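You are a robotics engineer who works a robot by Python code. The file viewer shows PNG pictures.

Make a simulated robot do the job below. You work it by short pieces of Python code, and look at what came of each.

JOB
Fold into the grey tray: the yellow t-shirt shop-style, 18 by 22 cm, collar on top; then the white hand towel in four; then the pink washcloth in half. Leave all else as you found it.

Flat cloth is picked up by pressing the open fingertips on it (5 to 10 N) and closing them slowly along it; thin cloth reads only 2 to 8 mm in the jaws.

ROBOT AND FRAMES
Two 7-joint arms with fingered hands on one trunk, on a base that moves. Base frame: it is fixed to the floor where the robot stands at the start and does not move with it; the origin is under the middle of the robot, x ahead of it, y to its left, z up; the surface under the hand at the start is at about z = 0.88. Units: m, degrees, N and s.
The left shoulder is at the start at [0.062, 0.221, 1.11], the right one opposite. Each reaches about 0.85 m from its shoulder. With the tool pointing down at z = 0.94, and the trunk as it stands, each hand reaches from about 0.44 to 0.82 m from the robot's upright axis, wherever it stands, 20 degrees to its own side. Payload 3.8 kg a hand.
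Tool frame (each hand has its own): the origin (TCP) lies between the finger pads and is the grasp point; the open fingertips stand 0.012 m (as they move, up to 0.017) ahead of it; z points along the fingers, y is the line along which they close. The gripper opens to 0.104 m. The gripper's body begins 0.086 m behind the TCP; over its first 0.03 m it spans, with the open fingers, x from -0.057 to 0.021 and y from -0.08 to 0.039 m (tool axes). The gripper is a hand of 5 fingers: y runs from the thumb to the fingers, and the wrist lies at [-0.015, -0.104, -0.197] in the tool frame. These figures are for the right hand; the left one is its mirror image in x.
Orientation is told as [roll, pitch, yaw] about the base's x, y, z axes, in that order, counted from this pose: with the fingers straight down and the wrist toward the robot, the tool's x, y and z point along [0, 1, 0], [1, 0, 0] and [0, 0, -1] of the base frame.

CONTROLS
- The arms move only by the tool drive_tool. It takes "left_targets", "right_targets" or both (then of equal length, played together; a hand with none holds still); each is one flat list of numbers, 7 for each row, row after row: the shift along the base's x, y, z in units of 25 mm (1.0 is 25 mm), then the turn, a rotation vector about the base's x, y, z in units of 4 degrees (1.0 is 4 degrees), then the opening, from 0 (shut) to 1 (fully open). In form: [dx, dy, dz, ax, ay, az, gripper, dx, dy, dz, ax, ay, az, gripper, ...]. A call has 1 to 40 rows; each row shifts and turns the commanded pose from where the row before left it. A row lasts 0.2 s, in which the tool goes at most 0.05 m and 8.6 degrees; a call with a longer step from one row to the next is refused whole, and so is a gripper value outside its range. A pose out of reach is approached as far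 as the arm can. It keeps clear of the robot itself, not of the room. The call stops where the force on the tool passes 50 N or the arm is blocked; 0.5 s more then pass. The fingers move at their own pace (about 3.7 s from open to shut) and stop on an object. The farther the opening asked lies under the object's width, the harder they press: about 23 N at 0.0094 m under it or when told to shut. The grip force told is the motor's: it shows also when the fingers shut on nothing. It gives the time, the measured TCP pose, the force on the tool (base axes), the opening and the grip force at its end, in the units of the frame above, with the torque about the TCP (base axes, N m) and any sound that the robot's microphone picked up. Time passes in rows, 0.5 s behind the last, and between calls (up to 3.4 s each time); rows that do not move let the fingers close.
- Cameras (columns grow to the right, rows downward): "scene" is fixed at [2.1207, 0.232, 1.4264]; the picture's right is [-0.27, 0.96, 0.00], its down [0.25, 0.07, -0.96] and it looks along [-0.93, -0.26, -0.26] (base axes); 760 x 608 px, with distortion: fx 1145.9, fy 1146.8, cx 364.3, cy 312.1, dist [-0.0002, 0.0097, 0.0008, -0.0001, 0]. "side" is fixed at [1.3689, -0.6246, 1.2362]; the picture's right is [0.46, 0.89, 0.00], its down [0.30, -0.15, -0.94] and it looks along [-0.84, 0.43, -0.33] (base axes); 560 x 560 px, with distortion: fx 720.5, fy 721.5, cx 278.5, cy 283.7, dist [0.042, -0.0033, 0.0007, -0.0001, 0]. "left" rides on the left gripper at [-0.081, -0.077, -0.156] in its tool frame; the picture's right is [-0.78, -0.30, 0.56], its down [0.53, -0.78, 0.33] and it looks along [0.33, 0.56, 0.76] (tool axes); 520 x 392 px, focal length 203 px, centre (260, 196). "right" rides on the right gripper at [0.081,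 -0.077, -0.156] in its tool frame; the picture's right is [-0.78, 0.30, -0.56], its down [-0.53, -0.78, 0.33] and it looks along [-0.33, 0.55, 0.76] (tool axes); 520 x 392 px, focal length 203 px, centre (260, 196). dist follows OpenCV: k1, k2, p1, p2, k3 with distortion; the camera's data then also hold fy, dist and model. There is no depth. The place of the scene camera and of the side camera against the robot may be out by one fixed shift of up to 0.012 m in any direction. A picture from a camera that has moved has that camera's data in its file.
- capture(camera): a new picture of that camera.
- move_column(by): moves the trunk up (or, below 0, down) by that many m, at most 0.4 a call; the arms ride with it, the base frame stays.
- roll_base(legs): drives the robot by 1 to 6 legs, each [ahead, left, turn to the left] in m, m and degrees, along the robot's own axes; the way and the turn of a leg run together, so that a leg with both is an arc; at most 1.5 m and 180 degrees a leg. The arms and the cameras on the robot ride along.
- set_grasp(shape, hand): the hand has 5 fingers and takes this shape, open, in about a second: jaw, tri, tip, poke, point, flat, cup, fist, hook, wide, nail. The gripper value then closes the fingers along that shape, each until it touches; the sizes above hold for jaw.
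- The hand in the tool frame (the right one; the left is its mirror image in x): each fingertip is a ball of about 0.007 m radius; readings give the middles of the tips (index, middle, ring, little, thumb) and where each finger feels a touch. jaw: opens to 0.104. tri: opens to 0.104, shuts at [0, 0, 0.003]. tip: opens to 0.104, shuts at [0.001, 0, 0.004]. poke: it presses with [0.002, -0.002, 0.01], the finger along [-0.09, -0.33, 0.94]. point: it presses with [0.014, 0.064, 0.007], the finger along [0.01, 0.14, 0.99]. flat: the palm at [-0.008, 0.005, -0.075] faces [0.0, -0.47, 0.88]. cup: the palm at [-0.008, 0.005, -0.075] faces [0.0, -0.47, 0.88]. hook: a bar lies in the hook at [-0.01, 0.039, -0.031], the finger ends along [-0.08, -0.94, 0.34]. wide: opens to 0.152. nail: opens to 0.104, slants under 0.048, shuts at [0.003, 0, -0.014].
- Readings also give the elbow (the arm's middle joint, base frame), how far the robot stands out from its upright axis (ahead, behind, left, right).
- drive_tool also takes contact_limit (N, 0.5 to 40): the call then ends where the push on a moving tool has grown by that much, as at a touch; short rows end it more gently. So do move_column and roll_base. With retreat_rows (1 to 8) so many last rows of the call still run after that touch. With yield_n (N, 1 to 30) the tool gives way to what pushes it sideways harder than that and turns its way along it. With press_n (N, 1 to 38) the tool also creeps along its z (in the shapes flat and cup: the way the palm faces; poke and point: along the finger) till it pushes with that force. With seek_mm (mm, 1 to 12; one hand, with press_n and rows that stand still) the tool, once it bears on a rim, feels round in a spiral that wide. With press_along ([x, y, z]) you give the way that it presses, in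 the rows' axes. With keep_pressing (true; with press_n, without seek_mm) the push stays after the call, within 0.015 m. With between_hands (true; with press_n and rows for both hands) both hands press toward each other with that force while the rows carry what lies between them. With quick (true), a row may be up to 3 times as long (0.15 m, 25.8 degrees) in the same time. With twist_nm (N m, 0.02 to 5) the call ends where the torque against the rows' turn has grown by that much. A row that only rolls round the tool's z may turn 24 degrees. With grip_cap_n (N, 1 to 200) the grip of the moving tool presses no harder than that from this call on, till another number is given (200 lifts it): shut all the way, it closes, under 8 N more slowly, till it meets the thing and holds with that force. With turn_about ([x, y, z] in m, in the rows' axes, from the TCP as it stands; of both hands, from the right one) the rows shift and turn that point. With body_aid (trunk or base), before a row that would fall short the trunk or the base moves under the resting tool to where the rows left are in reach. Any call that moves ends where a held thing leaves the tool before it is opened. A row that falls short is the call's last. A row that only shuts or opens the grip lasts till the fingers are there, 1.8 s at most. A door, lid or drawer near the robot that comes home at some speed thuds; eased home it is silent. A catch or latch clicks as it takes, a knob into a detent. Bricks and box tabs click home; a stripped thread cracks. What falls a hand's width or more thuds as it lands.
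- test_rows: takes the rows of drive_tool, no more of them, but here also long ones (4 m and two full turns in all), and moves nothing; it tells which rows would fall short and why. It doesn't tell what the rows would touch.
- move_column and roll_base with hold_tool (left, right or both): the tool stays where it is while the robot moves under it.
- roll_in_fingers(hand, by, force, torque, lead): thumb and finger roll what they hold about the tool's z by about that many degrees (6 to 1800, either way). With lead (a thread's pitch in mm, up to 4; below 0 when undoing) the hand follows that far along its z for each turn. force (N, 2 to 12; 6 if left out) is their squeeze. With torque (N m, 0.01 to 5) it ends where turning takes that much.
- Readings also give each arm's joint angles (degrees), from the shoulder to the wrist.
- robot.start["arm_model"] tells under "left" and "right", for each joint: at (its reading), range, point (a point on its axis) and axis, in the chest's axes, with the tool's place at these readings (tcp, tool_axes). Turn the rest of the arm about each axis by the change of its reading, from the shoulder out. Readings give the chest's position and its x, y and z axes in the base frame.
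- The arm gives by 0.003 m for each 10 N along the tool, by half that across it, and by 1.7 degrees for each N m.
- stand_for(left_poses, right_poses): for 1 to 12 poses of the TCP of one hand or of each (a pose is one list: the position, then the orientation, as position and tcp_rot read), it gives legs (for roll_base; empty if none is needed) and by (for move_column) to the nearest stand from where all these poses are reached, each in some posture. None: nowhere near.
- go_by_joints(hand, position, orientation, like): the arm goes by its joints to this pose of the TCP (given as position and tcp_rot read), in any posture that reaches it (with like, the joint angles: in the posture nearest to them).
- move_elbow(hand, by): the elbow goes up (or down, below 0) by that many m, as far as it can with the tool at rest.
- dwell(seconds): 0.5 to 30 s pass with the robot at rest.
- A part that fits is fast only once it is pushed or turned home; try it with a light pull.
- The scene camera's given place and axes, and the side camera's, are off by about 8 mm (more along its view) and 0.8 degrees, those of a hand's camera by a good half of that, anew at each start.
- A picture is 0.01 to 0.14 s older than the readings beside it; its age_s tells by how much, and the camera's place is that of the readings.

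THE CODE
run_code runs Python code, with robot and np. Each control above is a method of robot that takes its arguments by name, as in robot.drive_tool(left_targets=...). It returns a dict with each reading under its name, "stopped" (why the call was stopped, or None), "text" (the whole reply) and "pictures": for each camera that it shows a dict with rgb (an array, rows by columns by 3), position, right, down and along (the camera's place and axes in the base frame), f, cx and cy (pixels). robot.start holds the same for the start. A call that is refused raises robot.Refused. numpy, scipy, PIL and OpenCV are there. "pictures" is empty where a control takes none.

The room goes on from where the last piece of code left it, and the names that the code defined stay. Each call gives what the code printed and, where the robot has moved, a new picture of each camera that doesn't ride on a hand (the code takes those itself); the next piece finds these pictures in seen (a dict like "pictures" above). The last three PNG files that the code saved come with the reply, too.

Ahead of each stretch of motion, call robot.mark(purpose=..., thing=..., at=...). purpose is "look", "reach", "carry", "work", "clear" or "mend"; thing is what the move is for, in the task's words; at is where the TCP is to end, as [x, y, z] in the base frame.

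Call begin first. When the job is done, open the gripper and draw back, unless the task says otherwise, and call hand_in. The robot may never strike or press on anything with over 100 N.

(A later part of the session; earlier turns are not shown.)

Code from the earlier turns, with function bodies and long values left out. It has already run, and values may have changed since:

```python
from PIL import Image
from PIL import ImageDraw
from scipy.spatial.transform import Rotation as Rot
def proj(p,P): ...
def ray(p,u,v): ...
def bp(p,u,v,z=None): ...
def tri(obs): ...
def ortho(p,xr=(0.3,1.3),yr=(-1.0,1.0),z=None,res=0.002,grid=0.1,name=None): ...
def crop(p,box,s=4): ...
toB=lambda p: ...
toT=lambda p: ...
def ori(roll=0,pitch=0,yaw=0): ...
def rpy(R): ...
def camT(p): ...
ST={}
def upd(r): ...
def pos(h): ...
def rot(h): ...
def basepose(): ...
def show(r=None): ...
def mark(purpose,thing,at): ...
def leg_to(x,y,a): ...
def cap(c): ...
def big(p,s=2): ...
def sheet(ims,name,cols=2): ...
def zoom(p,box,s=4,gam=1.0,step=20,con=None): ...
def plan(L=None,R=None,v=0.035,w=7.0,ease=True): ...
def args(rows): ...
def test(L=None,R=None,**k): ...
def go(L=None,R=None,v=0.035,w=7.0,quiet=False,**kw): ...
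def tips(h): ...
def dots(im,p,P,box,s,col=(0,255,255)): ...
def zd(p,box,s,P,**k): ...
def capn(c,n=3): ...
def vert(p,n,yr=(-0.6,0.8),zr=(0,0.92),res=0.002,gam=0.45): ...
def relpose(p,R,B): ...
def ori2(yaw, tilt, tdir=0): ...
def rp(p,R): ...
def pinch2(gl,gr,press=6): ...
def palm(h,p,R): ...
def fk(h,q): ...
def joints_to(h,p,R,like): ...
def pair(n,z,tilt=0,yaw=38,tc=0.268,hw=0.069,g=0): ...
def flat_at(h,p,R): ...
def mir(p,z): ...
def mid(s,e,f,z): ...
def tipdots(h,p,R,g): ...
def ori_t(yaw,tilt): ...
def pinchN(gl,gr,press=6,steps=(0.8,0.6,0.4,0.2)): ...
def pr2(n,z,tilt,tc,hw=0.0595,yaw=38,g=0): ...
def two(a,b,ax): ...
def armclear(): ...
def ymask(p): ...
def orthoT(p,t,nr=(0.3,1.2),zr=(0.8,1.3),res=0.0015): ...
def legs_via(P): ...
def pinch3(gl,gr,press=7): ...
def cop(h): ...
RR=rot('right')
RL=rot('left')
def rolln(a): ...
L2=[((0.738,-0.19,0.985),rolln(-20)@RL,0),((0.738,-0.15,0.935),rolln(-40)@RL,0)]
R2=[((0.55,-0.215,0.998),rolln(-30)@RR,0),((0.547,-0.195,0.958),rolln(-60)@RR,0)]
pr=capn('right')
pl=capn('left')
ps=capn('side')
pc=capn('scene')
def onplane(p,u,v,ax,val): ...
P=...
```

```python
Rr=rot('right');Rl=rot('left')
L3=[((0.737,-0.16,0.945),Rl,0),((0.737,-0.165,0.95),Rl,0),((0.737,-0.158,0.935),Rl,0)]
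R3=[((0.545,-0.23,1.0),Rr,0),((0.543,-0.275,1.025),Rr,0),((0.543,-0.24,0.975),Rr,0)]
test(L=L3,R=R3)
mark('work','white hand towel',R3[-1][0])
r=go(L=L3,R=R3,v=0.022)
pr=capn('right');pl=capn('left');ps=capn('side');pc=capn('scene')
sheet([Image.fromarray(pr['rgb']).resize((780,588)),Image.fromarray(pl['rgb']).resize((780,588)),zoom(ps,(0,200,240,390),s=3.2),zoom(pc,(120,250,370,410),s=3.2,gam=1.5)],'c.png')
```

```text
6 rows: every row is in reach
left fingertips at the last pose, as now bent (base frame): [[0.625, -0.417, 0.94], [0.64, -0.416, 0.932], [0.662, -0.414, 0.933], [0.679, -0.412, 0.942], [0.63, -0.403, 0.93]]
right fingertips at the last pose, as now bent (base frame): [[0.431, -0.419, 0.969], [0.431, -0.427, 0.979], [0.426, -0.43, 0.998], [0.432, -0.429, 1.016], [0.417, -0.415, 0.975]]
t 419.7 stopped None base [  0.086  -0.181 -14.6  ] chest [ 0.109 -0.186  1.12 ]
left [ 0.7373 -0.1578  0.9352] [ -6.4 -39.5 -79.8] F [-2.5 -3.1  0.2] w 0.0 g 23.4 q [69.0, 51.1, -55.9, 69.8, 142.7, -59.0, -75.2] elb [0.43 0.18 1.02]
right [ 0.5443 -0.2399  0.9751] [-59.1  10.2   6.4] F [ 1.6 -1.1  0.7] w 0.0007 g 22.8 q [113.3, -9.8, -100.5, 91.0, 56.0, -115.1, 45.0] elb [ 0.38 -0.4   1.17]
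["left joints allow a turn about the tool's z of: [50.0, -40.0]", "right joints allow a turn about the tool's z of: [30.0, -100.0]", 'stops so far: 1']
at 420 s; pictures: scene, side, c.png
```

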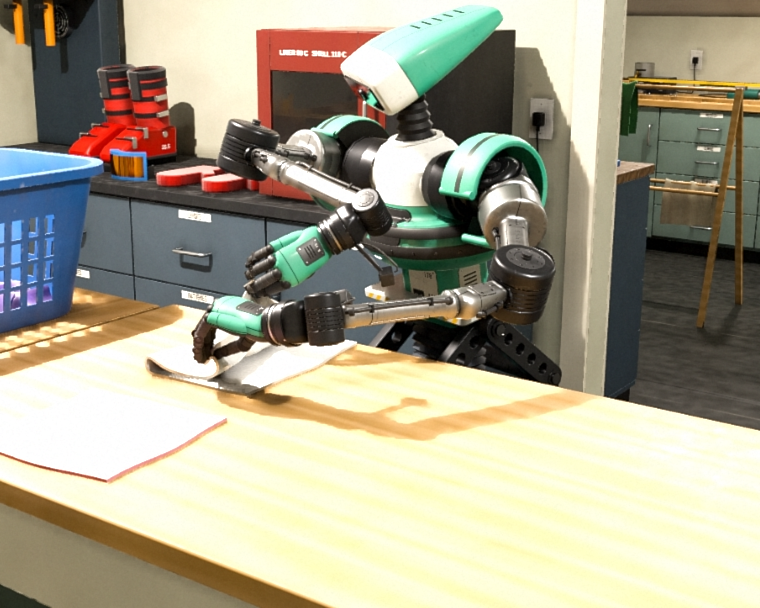

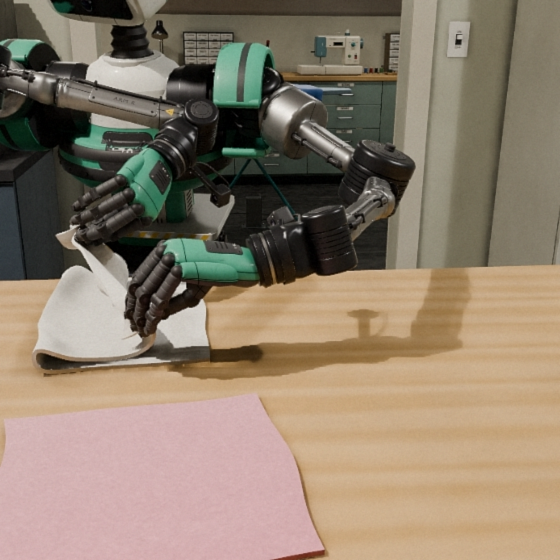

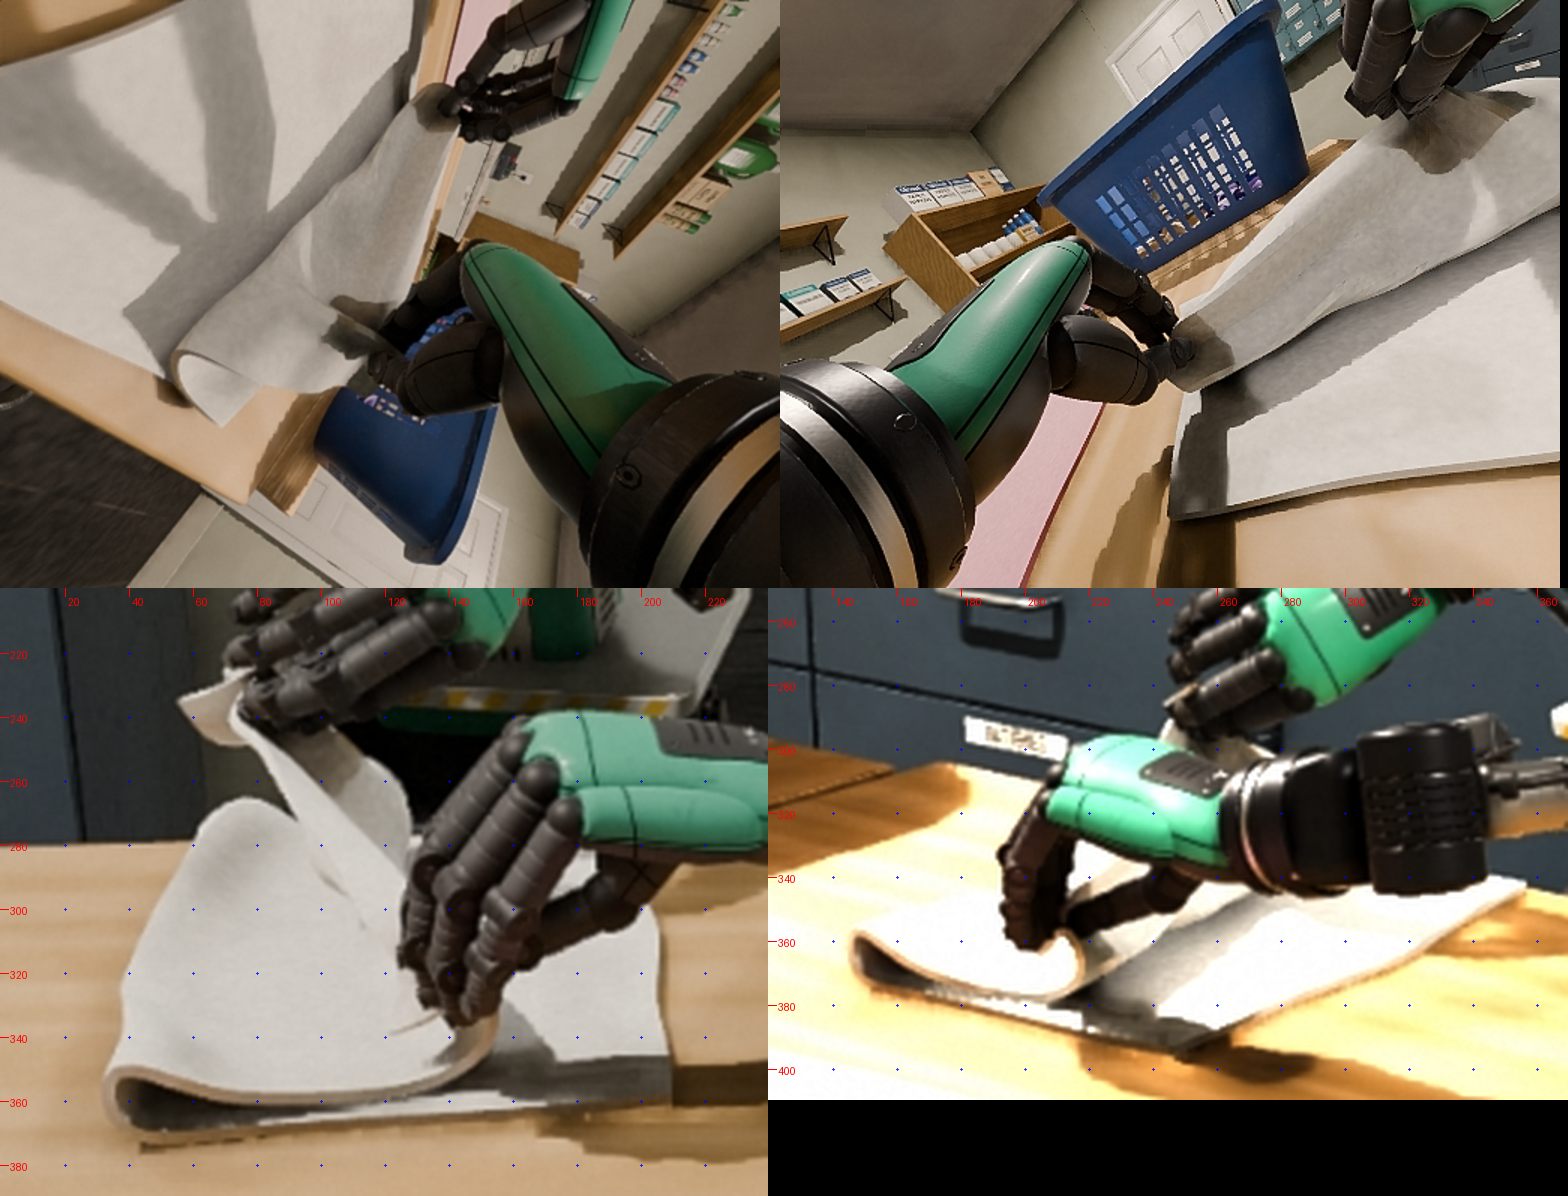

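```python
mark('work','white hand towel',(0.545,-0.18,0.955))
r=go(L=[((0.737,-0.148,0.935),Rl,0)],R=[((0.545,-0.18,0.957),Rr,0)],v=0.018,quiet=True)
mark('clear','white hand towel',(0.53,-0.12,0.99))
r=go(R=[(None,None,0.6,1),(None,None,0.6,4)])
pr=capn('right');pl=capn('left');ps=capn('side');pc=capn('scene')
sheet([Image.fromarray(pr['rgb']).resize((780,588)),Image.fromarray(pl['rgb']).resize((780,588)),zoom(ps,(0,200,240,390),s=3.2),zoom(pc,(120,250,370,410),s=3.2,gam=1.5)],'c.png')
```

```text
["left joints allow a turn about the tool's z of: [50.0, -40.0]", "right joints allow a turn about the tool's z of: [0.0, -70.0]", 'stops so far: 1']
t 423.4 stopped None base [  0.086  -0.181 -14.6  ] chest [ 0.109 -0.186  1.12 ]
left [ 0.737  -0.1477  0.9351] [ -6.5 -39.5 -79.8] F [-1.1 -2.4 -0.3] w 0.0 g 22.9 q [68.5, 52.0, -55.2, 69.6, 143.1, -60.0, -75.6] elb [0.43 0.18 1.02]
right [ 0.544  -0.1797  0.9564] [-58.9  10.    6.7] F [ 0.3 -1.9  1. ] w 0.0616 g 0.1 q [110.1, -21.7, -101.1, 78.3, 54.7, -114.8, 44.4] elb [ 0.37 -0.35  1.15]
['left_mean force: [-1.9, -1.83, 0.03]', 'right_mean force: [-0.42, -1.83, 1.0]', "right joints allow a turn about the tool's z of: [0.0, -70.0]", 'stops so far: 1']
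at 423 s; pictures: scene, side, c.png
```

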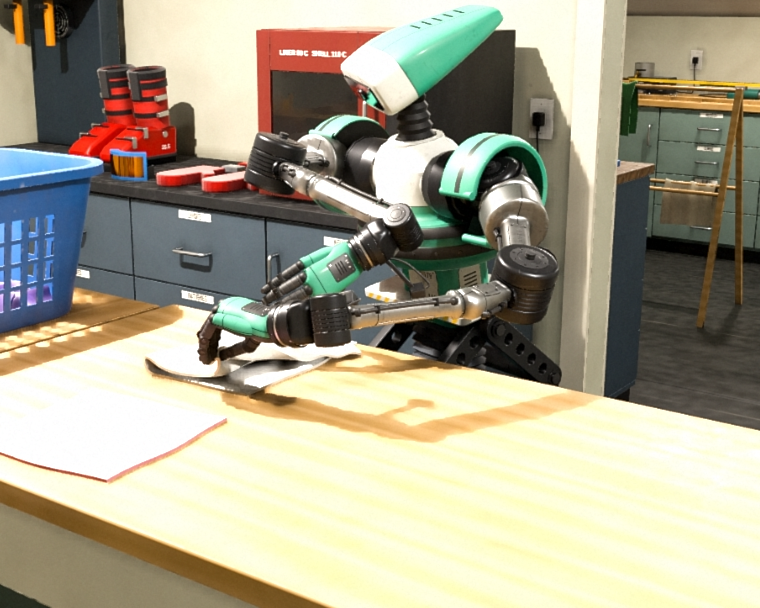

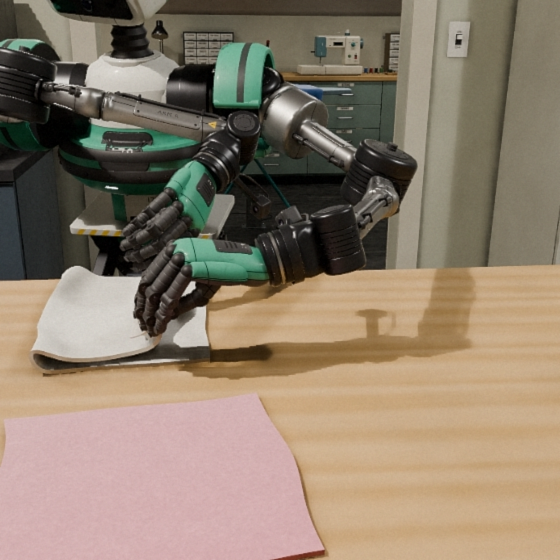

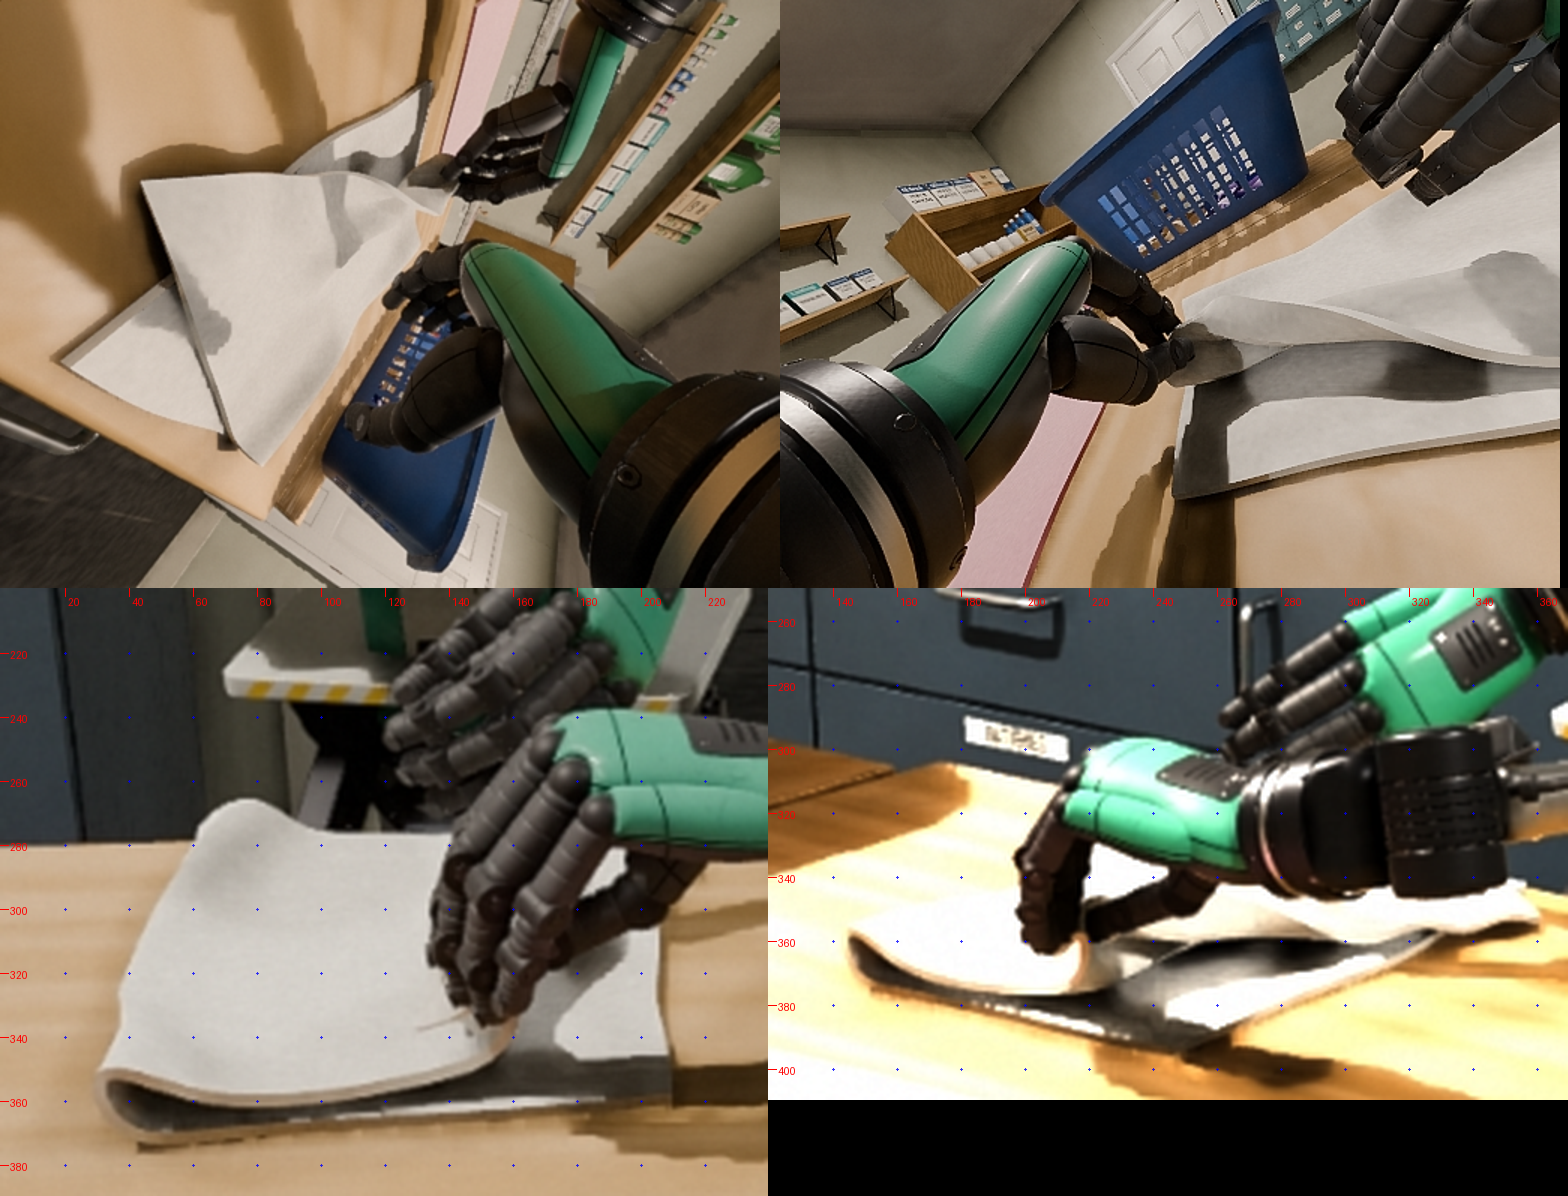

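```python
print(bp(pr,143/1.5,181/1.5,0.888),bp(pr,60/1.5,362/1.5,0.884),bp(pr,262/1.5,464/1.5,0.905),bp(pr,428/1.5,85/1.5,0.884))
a=ortho(pr,(0.42,0.80),(-0.34,-0.02),z=0.888,res=0.0006,grid=0.05)
b=ortho(pl,(0.42,0.80),(-0.34,-0.02),z=0.888,res=0.0006,grid=0.05)
sheet([a,b],'c.png')
```

```text
[ 0.4929 -0.0677  0.888 ] [ 0.4494 -0.1082  0.884 ] [ 0.4687 -0.2801  0.905 ] [ 0.745  -0.0915  0.884 ]
at 423 s; pictures: c.png
```

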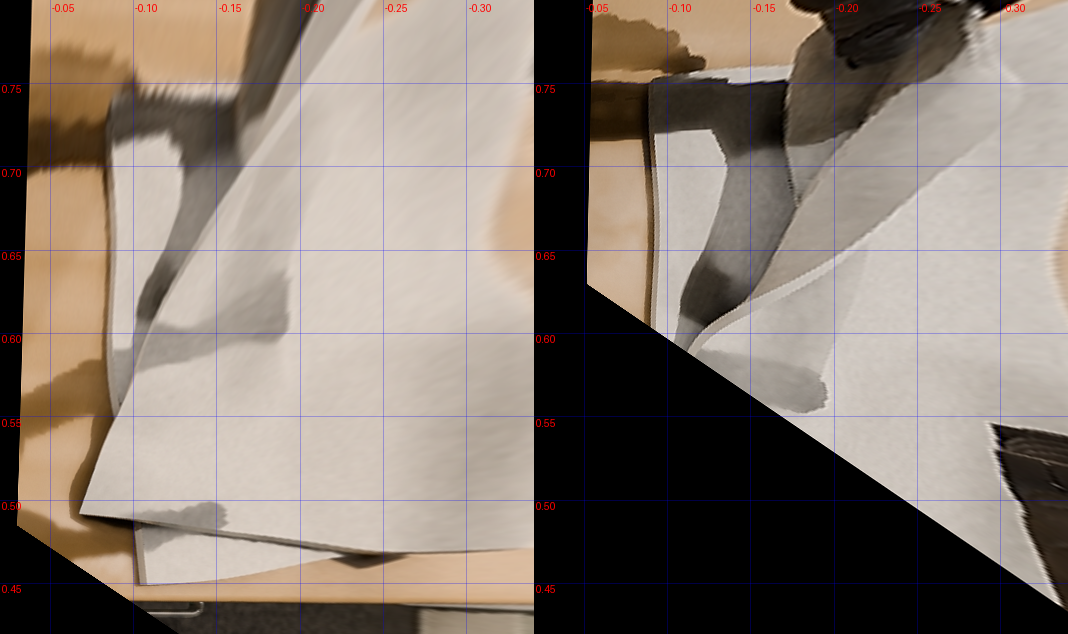

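```python
RR=ori_t(-12,3.0); yv=np.array([np.cos(np.radians(-12)),np.sin(np.radians(-12)),0])
P0=np.array([0.497,-0.083,0.899])+0.043*yv
W=[((0.542,-0.13,0.965),Rot.from_rotvec(Rot.from_matrix(RR@rot('right').T).as_rotvec()*0.6).as_matrix()@rot('right'),0.68),((P0[0],P0[1],0.935),RR,0.68)]
test(R=W+[(P0,RR,0.68)])
mark('mend','white hand towel',P0)
r=go(R=W)
pr=capn('right');pl=capn('left')
a=ortho(pr,(0.43,0.68),(-0.22,-0.02),z=0.888,res=0.0004,grid=0.02)
d=ImageDraw.Draw(a)
for q in tips('right')[[0,1,2,4]]:
    x=(-0.02-q[1])/0.0004;y=(0.68-q[0])/0.0004; d.ellipse([x-8,y-8,x+8,y+8],outline=(255,0,255))
sheet([a,Image.fromarray(pr['rgb']).resize((780,588))],'c.png')
```

```text
12 rows: every row is in reach
right fingertips at the last pose, as now bent (base frame): [[0.508, -0.291, 0.897], [0.498, -0.305, 0.897], [0.49, -0.32, 0.901], [0.483, -0.333, 0.913], [0.439, -0.254, 0.894]]
t 425.9 stopped None base [  0.086  -0.181 -14.6  ] chest [ 0.109 -0.186  1.12 ]
left [ 0.737  -0.1478  0.9351] [ -6.5 -39.5 -79.8] F [-1.  -2.3 -0.2] w 0.0 g 23.1 q [68.5, 52.0, -55.2, 69.6, 143.1, -60.0, -75.6] elb [0.43 0.18 1.02]
right [ 0.5393 -0.0911  0.935 ] [  0.  -3. -12.] F [-0.  -0.2  0.2] w 0.0703 g 0.1 q [101.3, -9.2, -88.5, 93.8, 51.4, -97.6, 97.0] elb [ 0.38 -0.41  1.12]
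["right joints allow a turn about the tool's z of: [40.0, -160.0]", 'stops so far: 1']
at 426 s; pictures: scene, side, c.png
```

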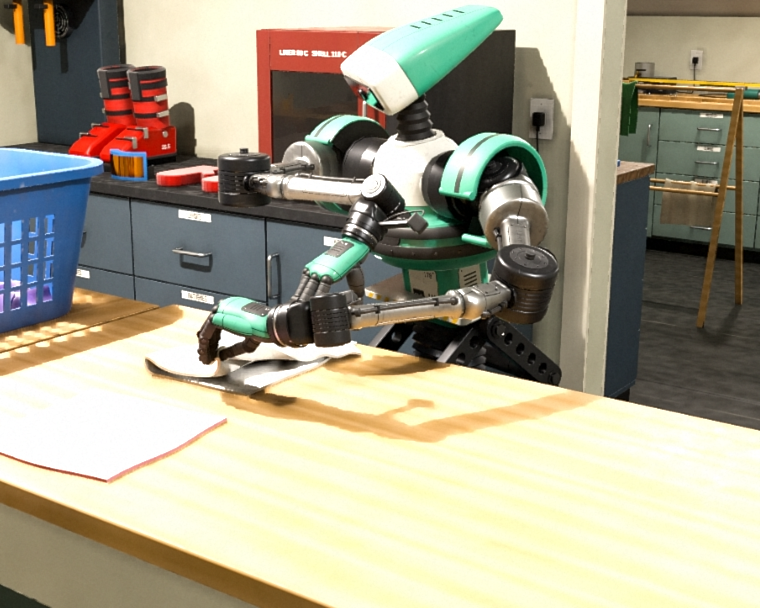

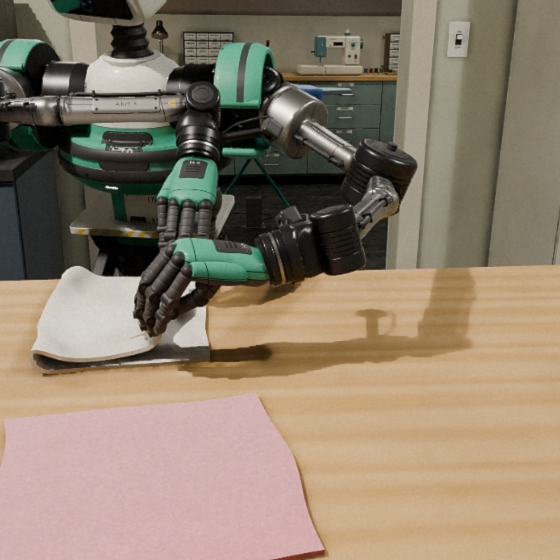

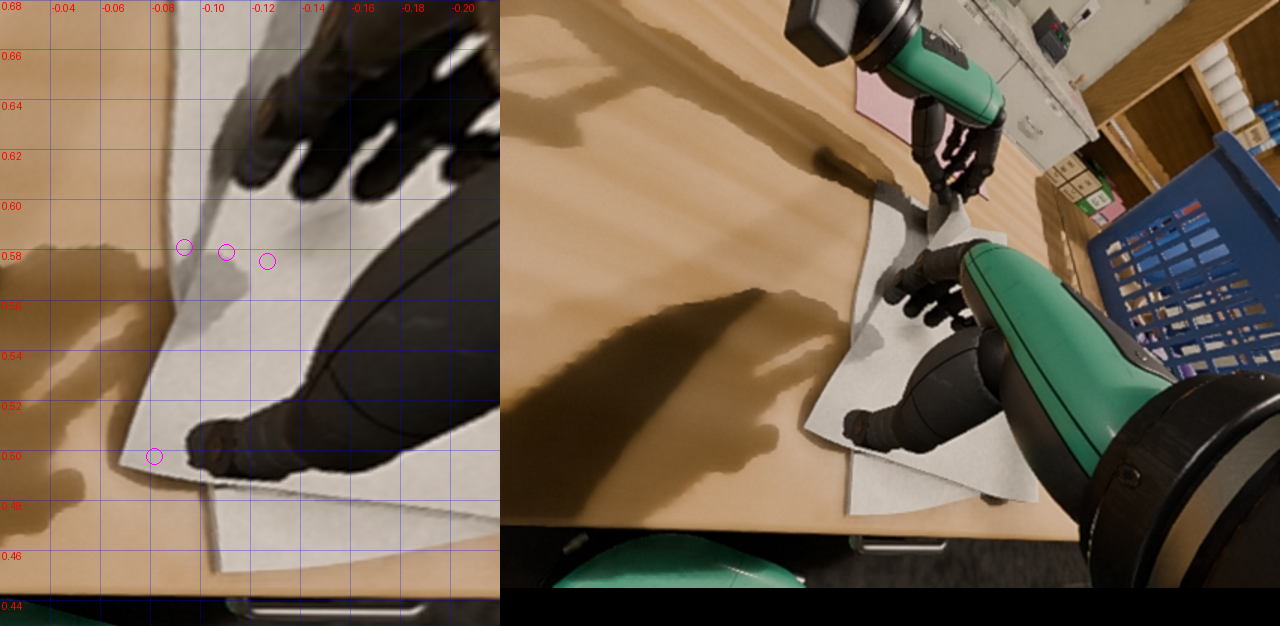

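```python
RR=ori_t(-14,3.0); yv=np.array([np.cos(np.radians(-14)),np.sin(np.radians(-14)),0])
P0=np.array([0.4985,-0.0815,0.901])+0.043*yv
r=go(R=[(P0,RR,0.68,4)],quiet=True)
r=go(R=[(None,None,0.68,4)],press_n=7)
print(cop('right'),ST['right_fingertips']); print(tips('right').round(4))
pr=capn('right')
sheet([zoom(pr,(160,130,400,360),s=3.0,gam=0.7)],'c.png')
```

```text
["right joints allow a turn about the tool's z of: [30.0, -160.0]", 'stops so far: 1']
t 428.6 stopped None base [  0.086  -0.181 -14.6  ] chest [ 0.109 -0.186  1.12 ]
left [ 0.7366 -0.1481  0.9352] [ -6.4 -39.5 -79.8] F [-1.1 -2.4 -0.2] w 0.0 g 23.4 q [68.5, 52.0, -55.2, 69.7, 143.1, -60.0, -75.5] elb [0.43 0.18 1.02]
right [ 0.54   -0.0925  0.8976] [ -0.1  -2.7 -13.8] F [-0.2 -1.1  7.5] w 0.0696 g 0.1 q [98.8, -9.8, -92.6, 92.7, 49.4, -95.7, 100.4] elb [ 0.38 -0.41  1.1 ]
['left_mean force: [-1.71, -1.74, -0.26]', 'right_mean force: [-0.21, -0.32, 4.81]', "right joints allow a turn about the tool's z of: [30.0, -160.0]", 'stops so far: 1']
(array([-0.0025, -0.0225]), np.float64(7.5)) [[0.0059, 0.0414, 0.004], [-0.0114, 0.0413, 0.0038], [-0.0275, 0.0428, -0.0008], [-0.042, 0.0432, -0.0129], [0.0003, -0.0432, 0.0034]]
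[[ 0.5817 -0.0967  0.8955]
 [ 0.5775 -0.1135  0.8958]
 [ 0.5749 -0.1294  0.9005]
 [ 0.5713 -0.1434  0.9126]
 [ 0.4983 -0.082   0.8922]]
at 429 s; pictures: scene, side, c.png
```

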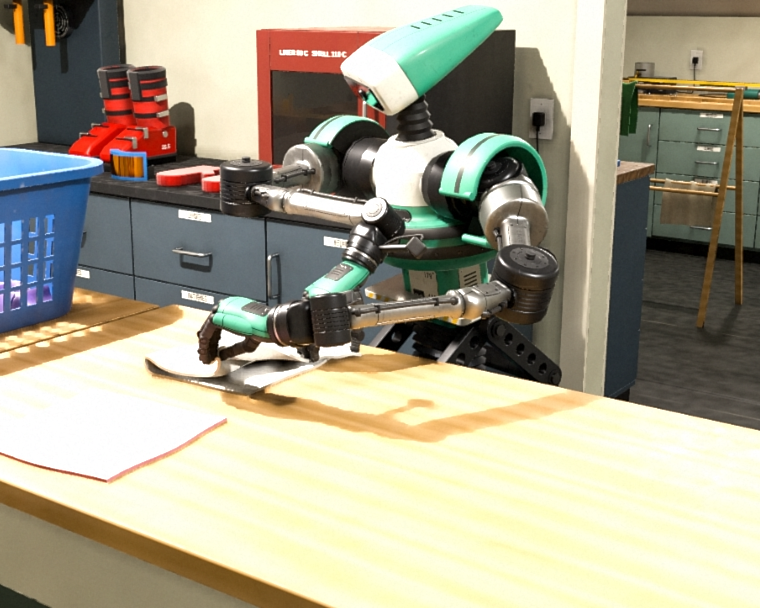

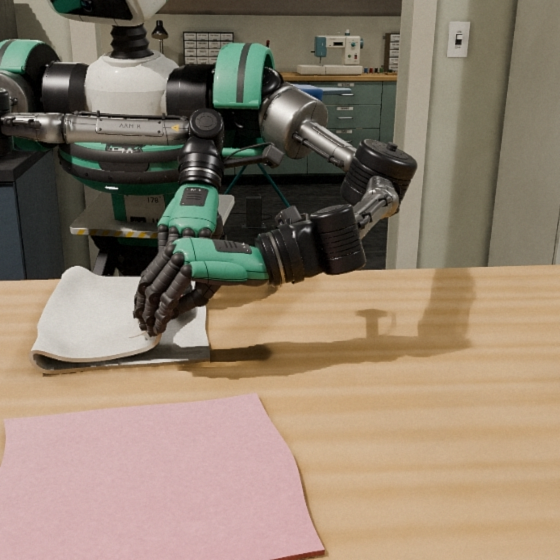

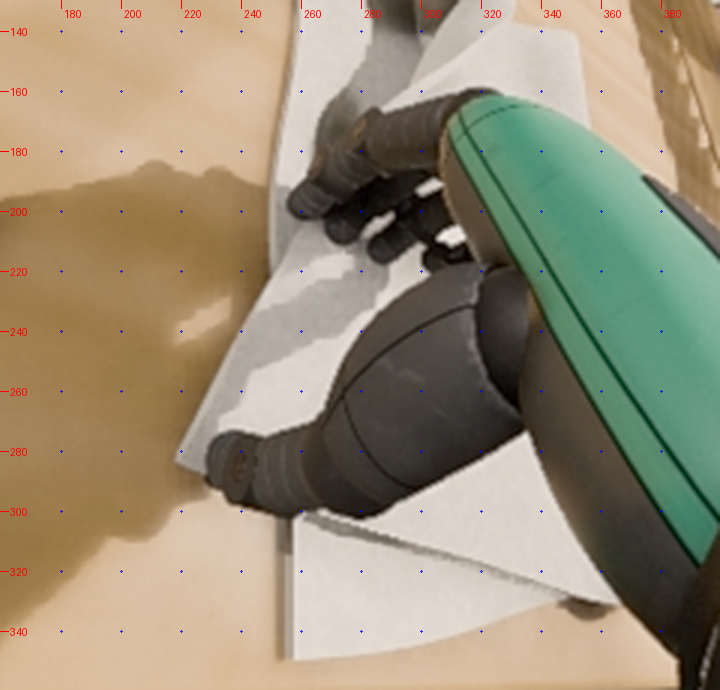

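```python
p=pos('right')
W=[(p+yv*0.003*(k+1),None,0.28,1) for k in range(8)]+[(None,None,0.28,1)]
r=go(R=W,press_n=6)
print(cop('right'),ST['right_fingertips']); print(tips('right').round(4))
pr=capn('right');pl=capn('left')
sheet([zoom(pr,(160,130,400,360),s=3.0,gam=0.7),Image.fromarray(pl['rgb']).resize((780,588))],'c.png')
```

```text
t 431.0 stopped None base [  0.086  -0.181 -14.6  ] chest [ 0.109 -0.186  1.12 ]
left [ 0.7366 -0.1479  0.9353] [ -6.4 -39.5 -79.8] F [-1.5 -2.  -0.6] w 0.0 g 22.9 q [68.5, 52.0, -55.2, 69.7, 143.1, -60.0, -75.5] elb [0.43 0.18 1.02]
right [ 0.5631 -0.098   0.8972] [ -0.1  -3.  -13.8] F [ 1.1 -0.3  6.5] w 0.0192 g 1.0 q [98.6, -9.4, -92.6, 89.2, 48.7, -93.2, 97.3] elb [ 0.38 -0.41  1.1 ]
["right joints allow a turn about the tool's z of: [30.0, -150.0]", 'stops so far: 1']
(array([-0.0081,  0.0018]), np.float64(6.5)) [[0.0061, 0.0128, 0.0027], [-0.0106, 0.0143, 0.0016], [-0.0281, 0.0103, 0.0001], [-0.0433, 0.0133, -0.0124], [0.0012, -0.0121, 0.0013]]
[[ 0.5771 -0.0952  0.8952]
 [ 0.5745 -0.1118  0.8964]
 [ 0.5664 -0.1278  0.8977]
 [ 0.565  -0.1431  0.9104]
 [ 0.5517 -0.094   0.8953]]
at 431 s; pictures: scene, side, c.png
```

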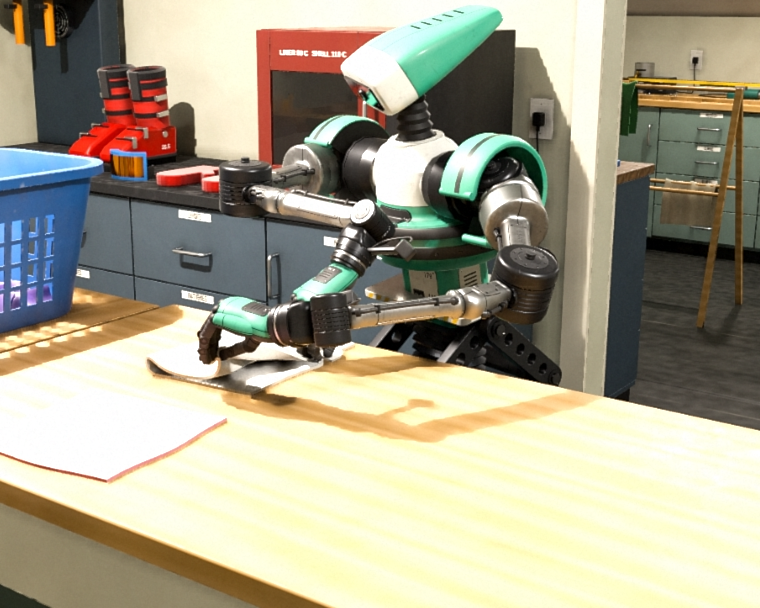

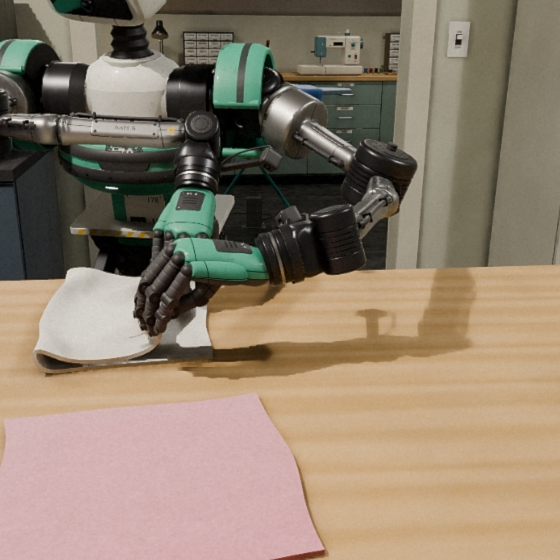

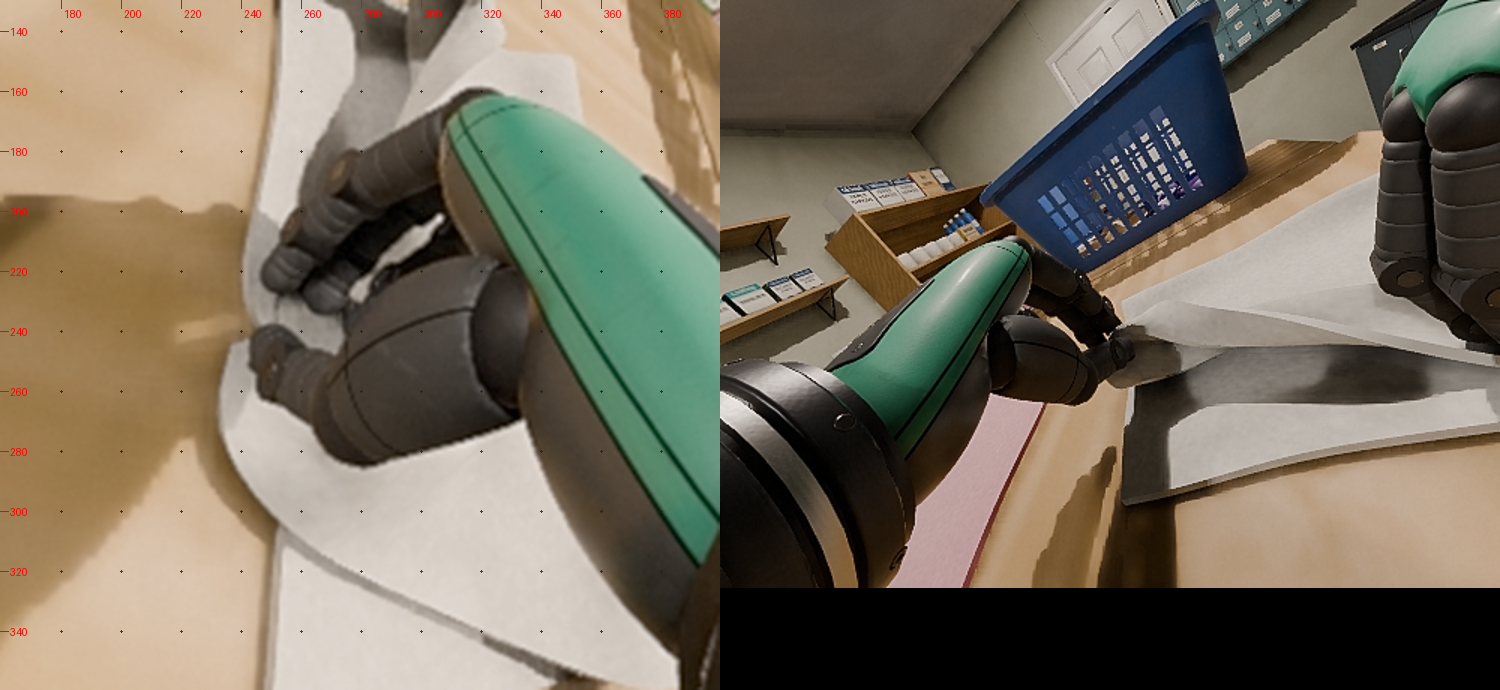

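```python
pr=capn('right',6);pc=capn('scene',4)
sheet([zoom(pr,(215,185,315,300),s=8,gam=0.7,step=10),zoom(pc,(270,320,380,390),s=8,gam=2.5,step=10)],'c.png')
```

```text
at 431 s; pictures: c.png
```

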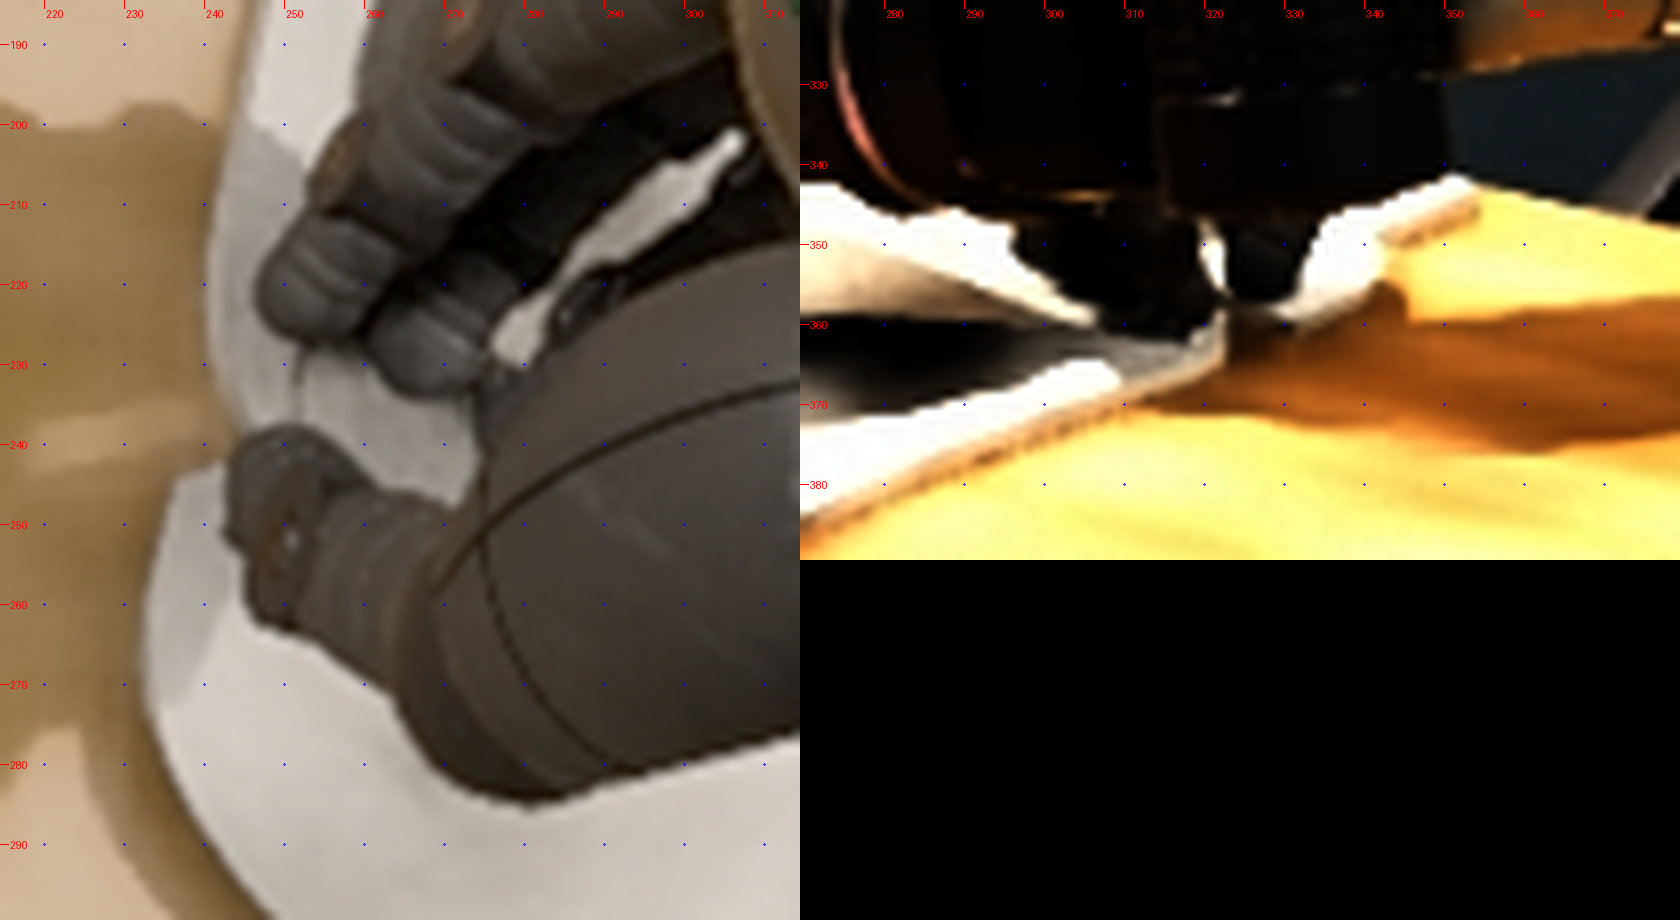

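```python
RS=ori_t(60,-15)
Lw=[(None,None,0,3),((0.735,-0.18,0.995),rolln(-25)@RL,0)]
Rw=[((0.556,-0.095,0.925),None,0.4,3),((0.53,-0.09,0.95),RS,0.5)]
test(L=Lw+[(None,None,0)],R=Rw+[((0.55,-0.10,0.903),RS,0.5)])
```

```text
16 rows: every row is in reach
left fingertips at the last pose, as now bent (base frame): [[0.615, -0.44, 0.997], [0.631, -0.435, 0.99], [0.652, -0.435, 0.993], [0.668, -0.435, 1.004], [0.617, -0.423, 0.992]]
right fingertips at the last pose, as now bent (base frame): [[0.485, -0.275, 0.894], [0.496, -0.287, 0.895], [0.504, -0.302, 0.898], [0.519, -0.31, 0.909], [0.469, -0.293, 0.902]]
at 431 s; pictures: scene, side
```

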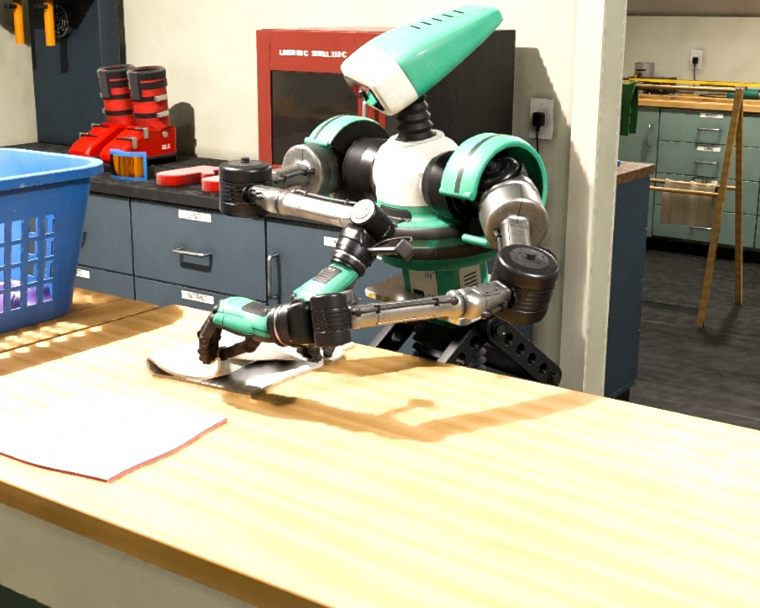

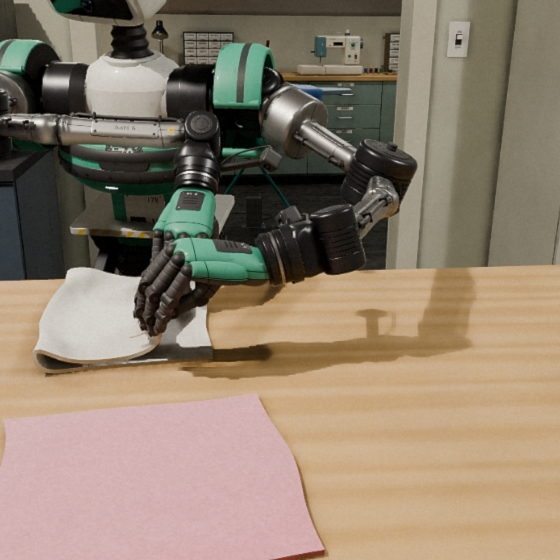

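```python
mark('mend','white hand towel',(0.53,-0.09,0.95))
r=go(L=Lw,R=Rw)
pr=capn('right');pl=capn('left');ps=capn('side');pc=capn('scene')
sheet([Image.fromarray(pr['rgb']).resize((780,588)),Image.fromarray(pl['rgb']).resize((780,588)),zoom(ps,(0,200,240,390),s=3.2),zoom(pc,(120,250,370,410),s=3.2,gam=1.5)],'c.png')
```

```text
t 434.3 stopped None base [  0.086  -0.181 -14.6  ] chest [ 0.11  -0.186  1.119]
left [ 0.7355 -0.1802  0.994 ] [ -3.6 -24.6 -81.7] F [-1.2 -0.8 -0.1] w 0.0 g 23.1 q [85.8, 49.1, -63.7, 73.2, 125.5, -62.3, -53.8] elb [0.46 0.16 1.07]
right [ 0.5297 -0.0902  0.9474] [ 0.  15.  60.1] F [ 0.6 -0.4  0.5] w 0.0504 g 0.1 q [105.0, -3.1, -85.8, 82.1, 89.9, -72.9, 11.1] elb [ 0.38 -0.44  1.14]
["left joints allow a turn about the tool's z of: [50.0, -200.0]", "right joints allow a turn about the tool's z of: [80.0, -60.0]", 'stops so far: 1']
at 434 s; pictures: scene, side, c.png
```

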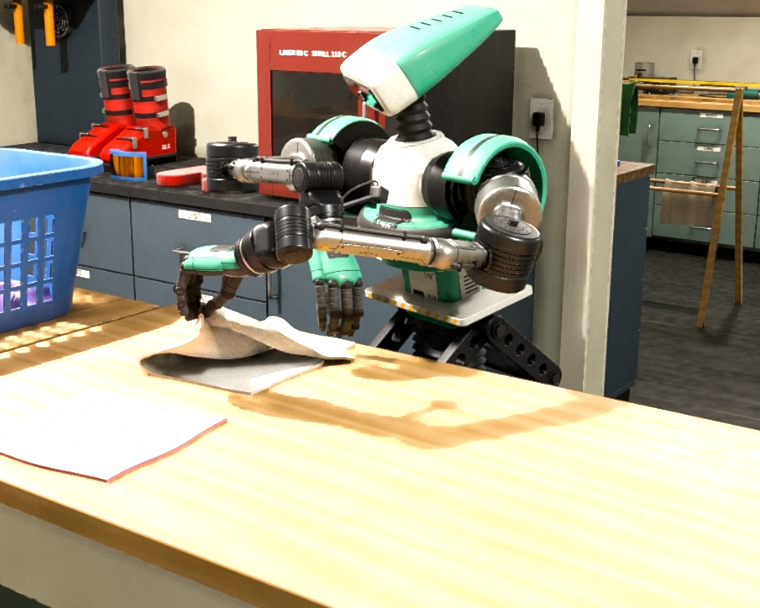

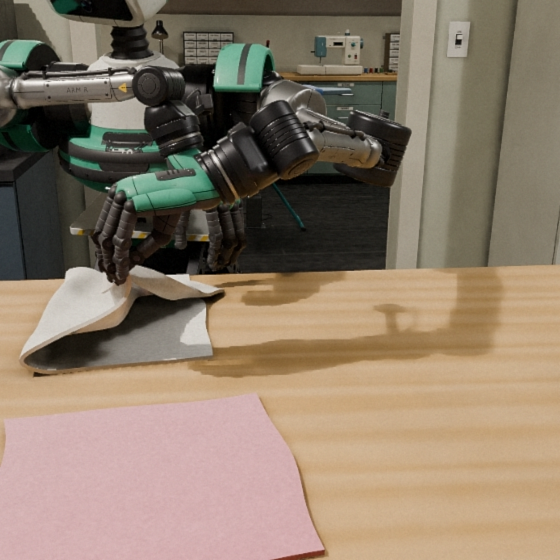

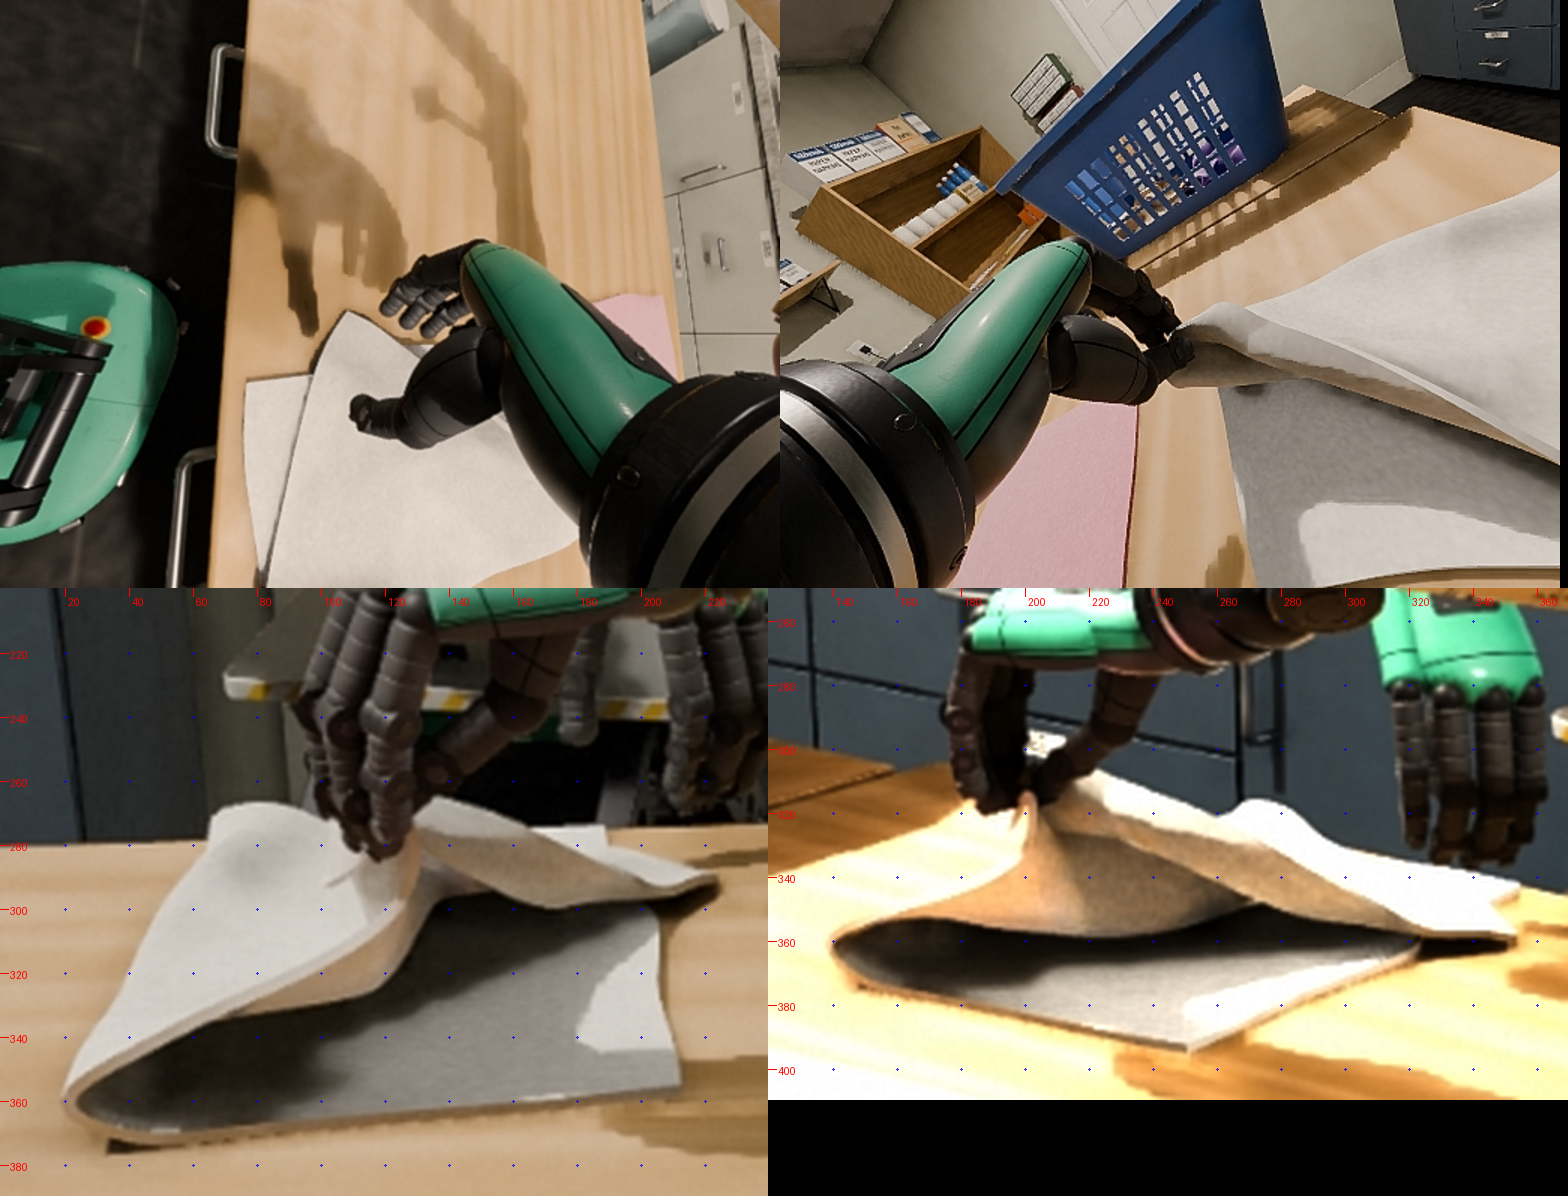

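```python
print(tri([(pr,347/1.5,311/1.5),(ps,224,290),(pc,353,358)]))
sheet([zoom(pr,(200,170,340,310),s=6,gam=0.8,step=10),zoom(ps,(120,250,240,330),s=7,step=10),zoom(pl,(300,170,520,340),s=4),zoom(pc,(240,305,370,385),s=7,gam=2.5,step=10)],'c.png')
```

```text
(array([ 0.5247, -0.0599,  0.8913]), [0.0002757957427458534, 0.0013253073893446585, 0.0013397428775066647])
at 434 s; pictures: c.png
```

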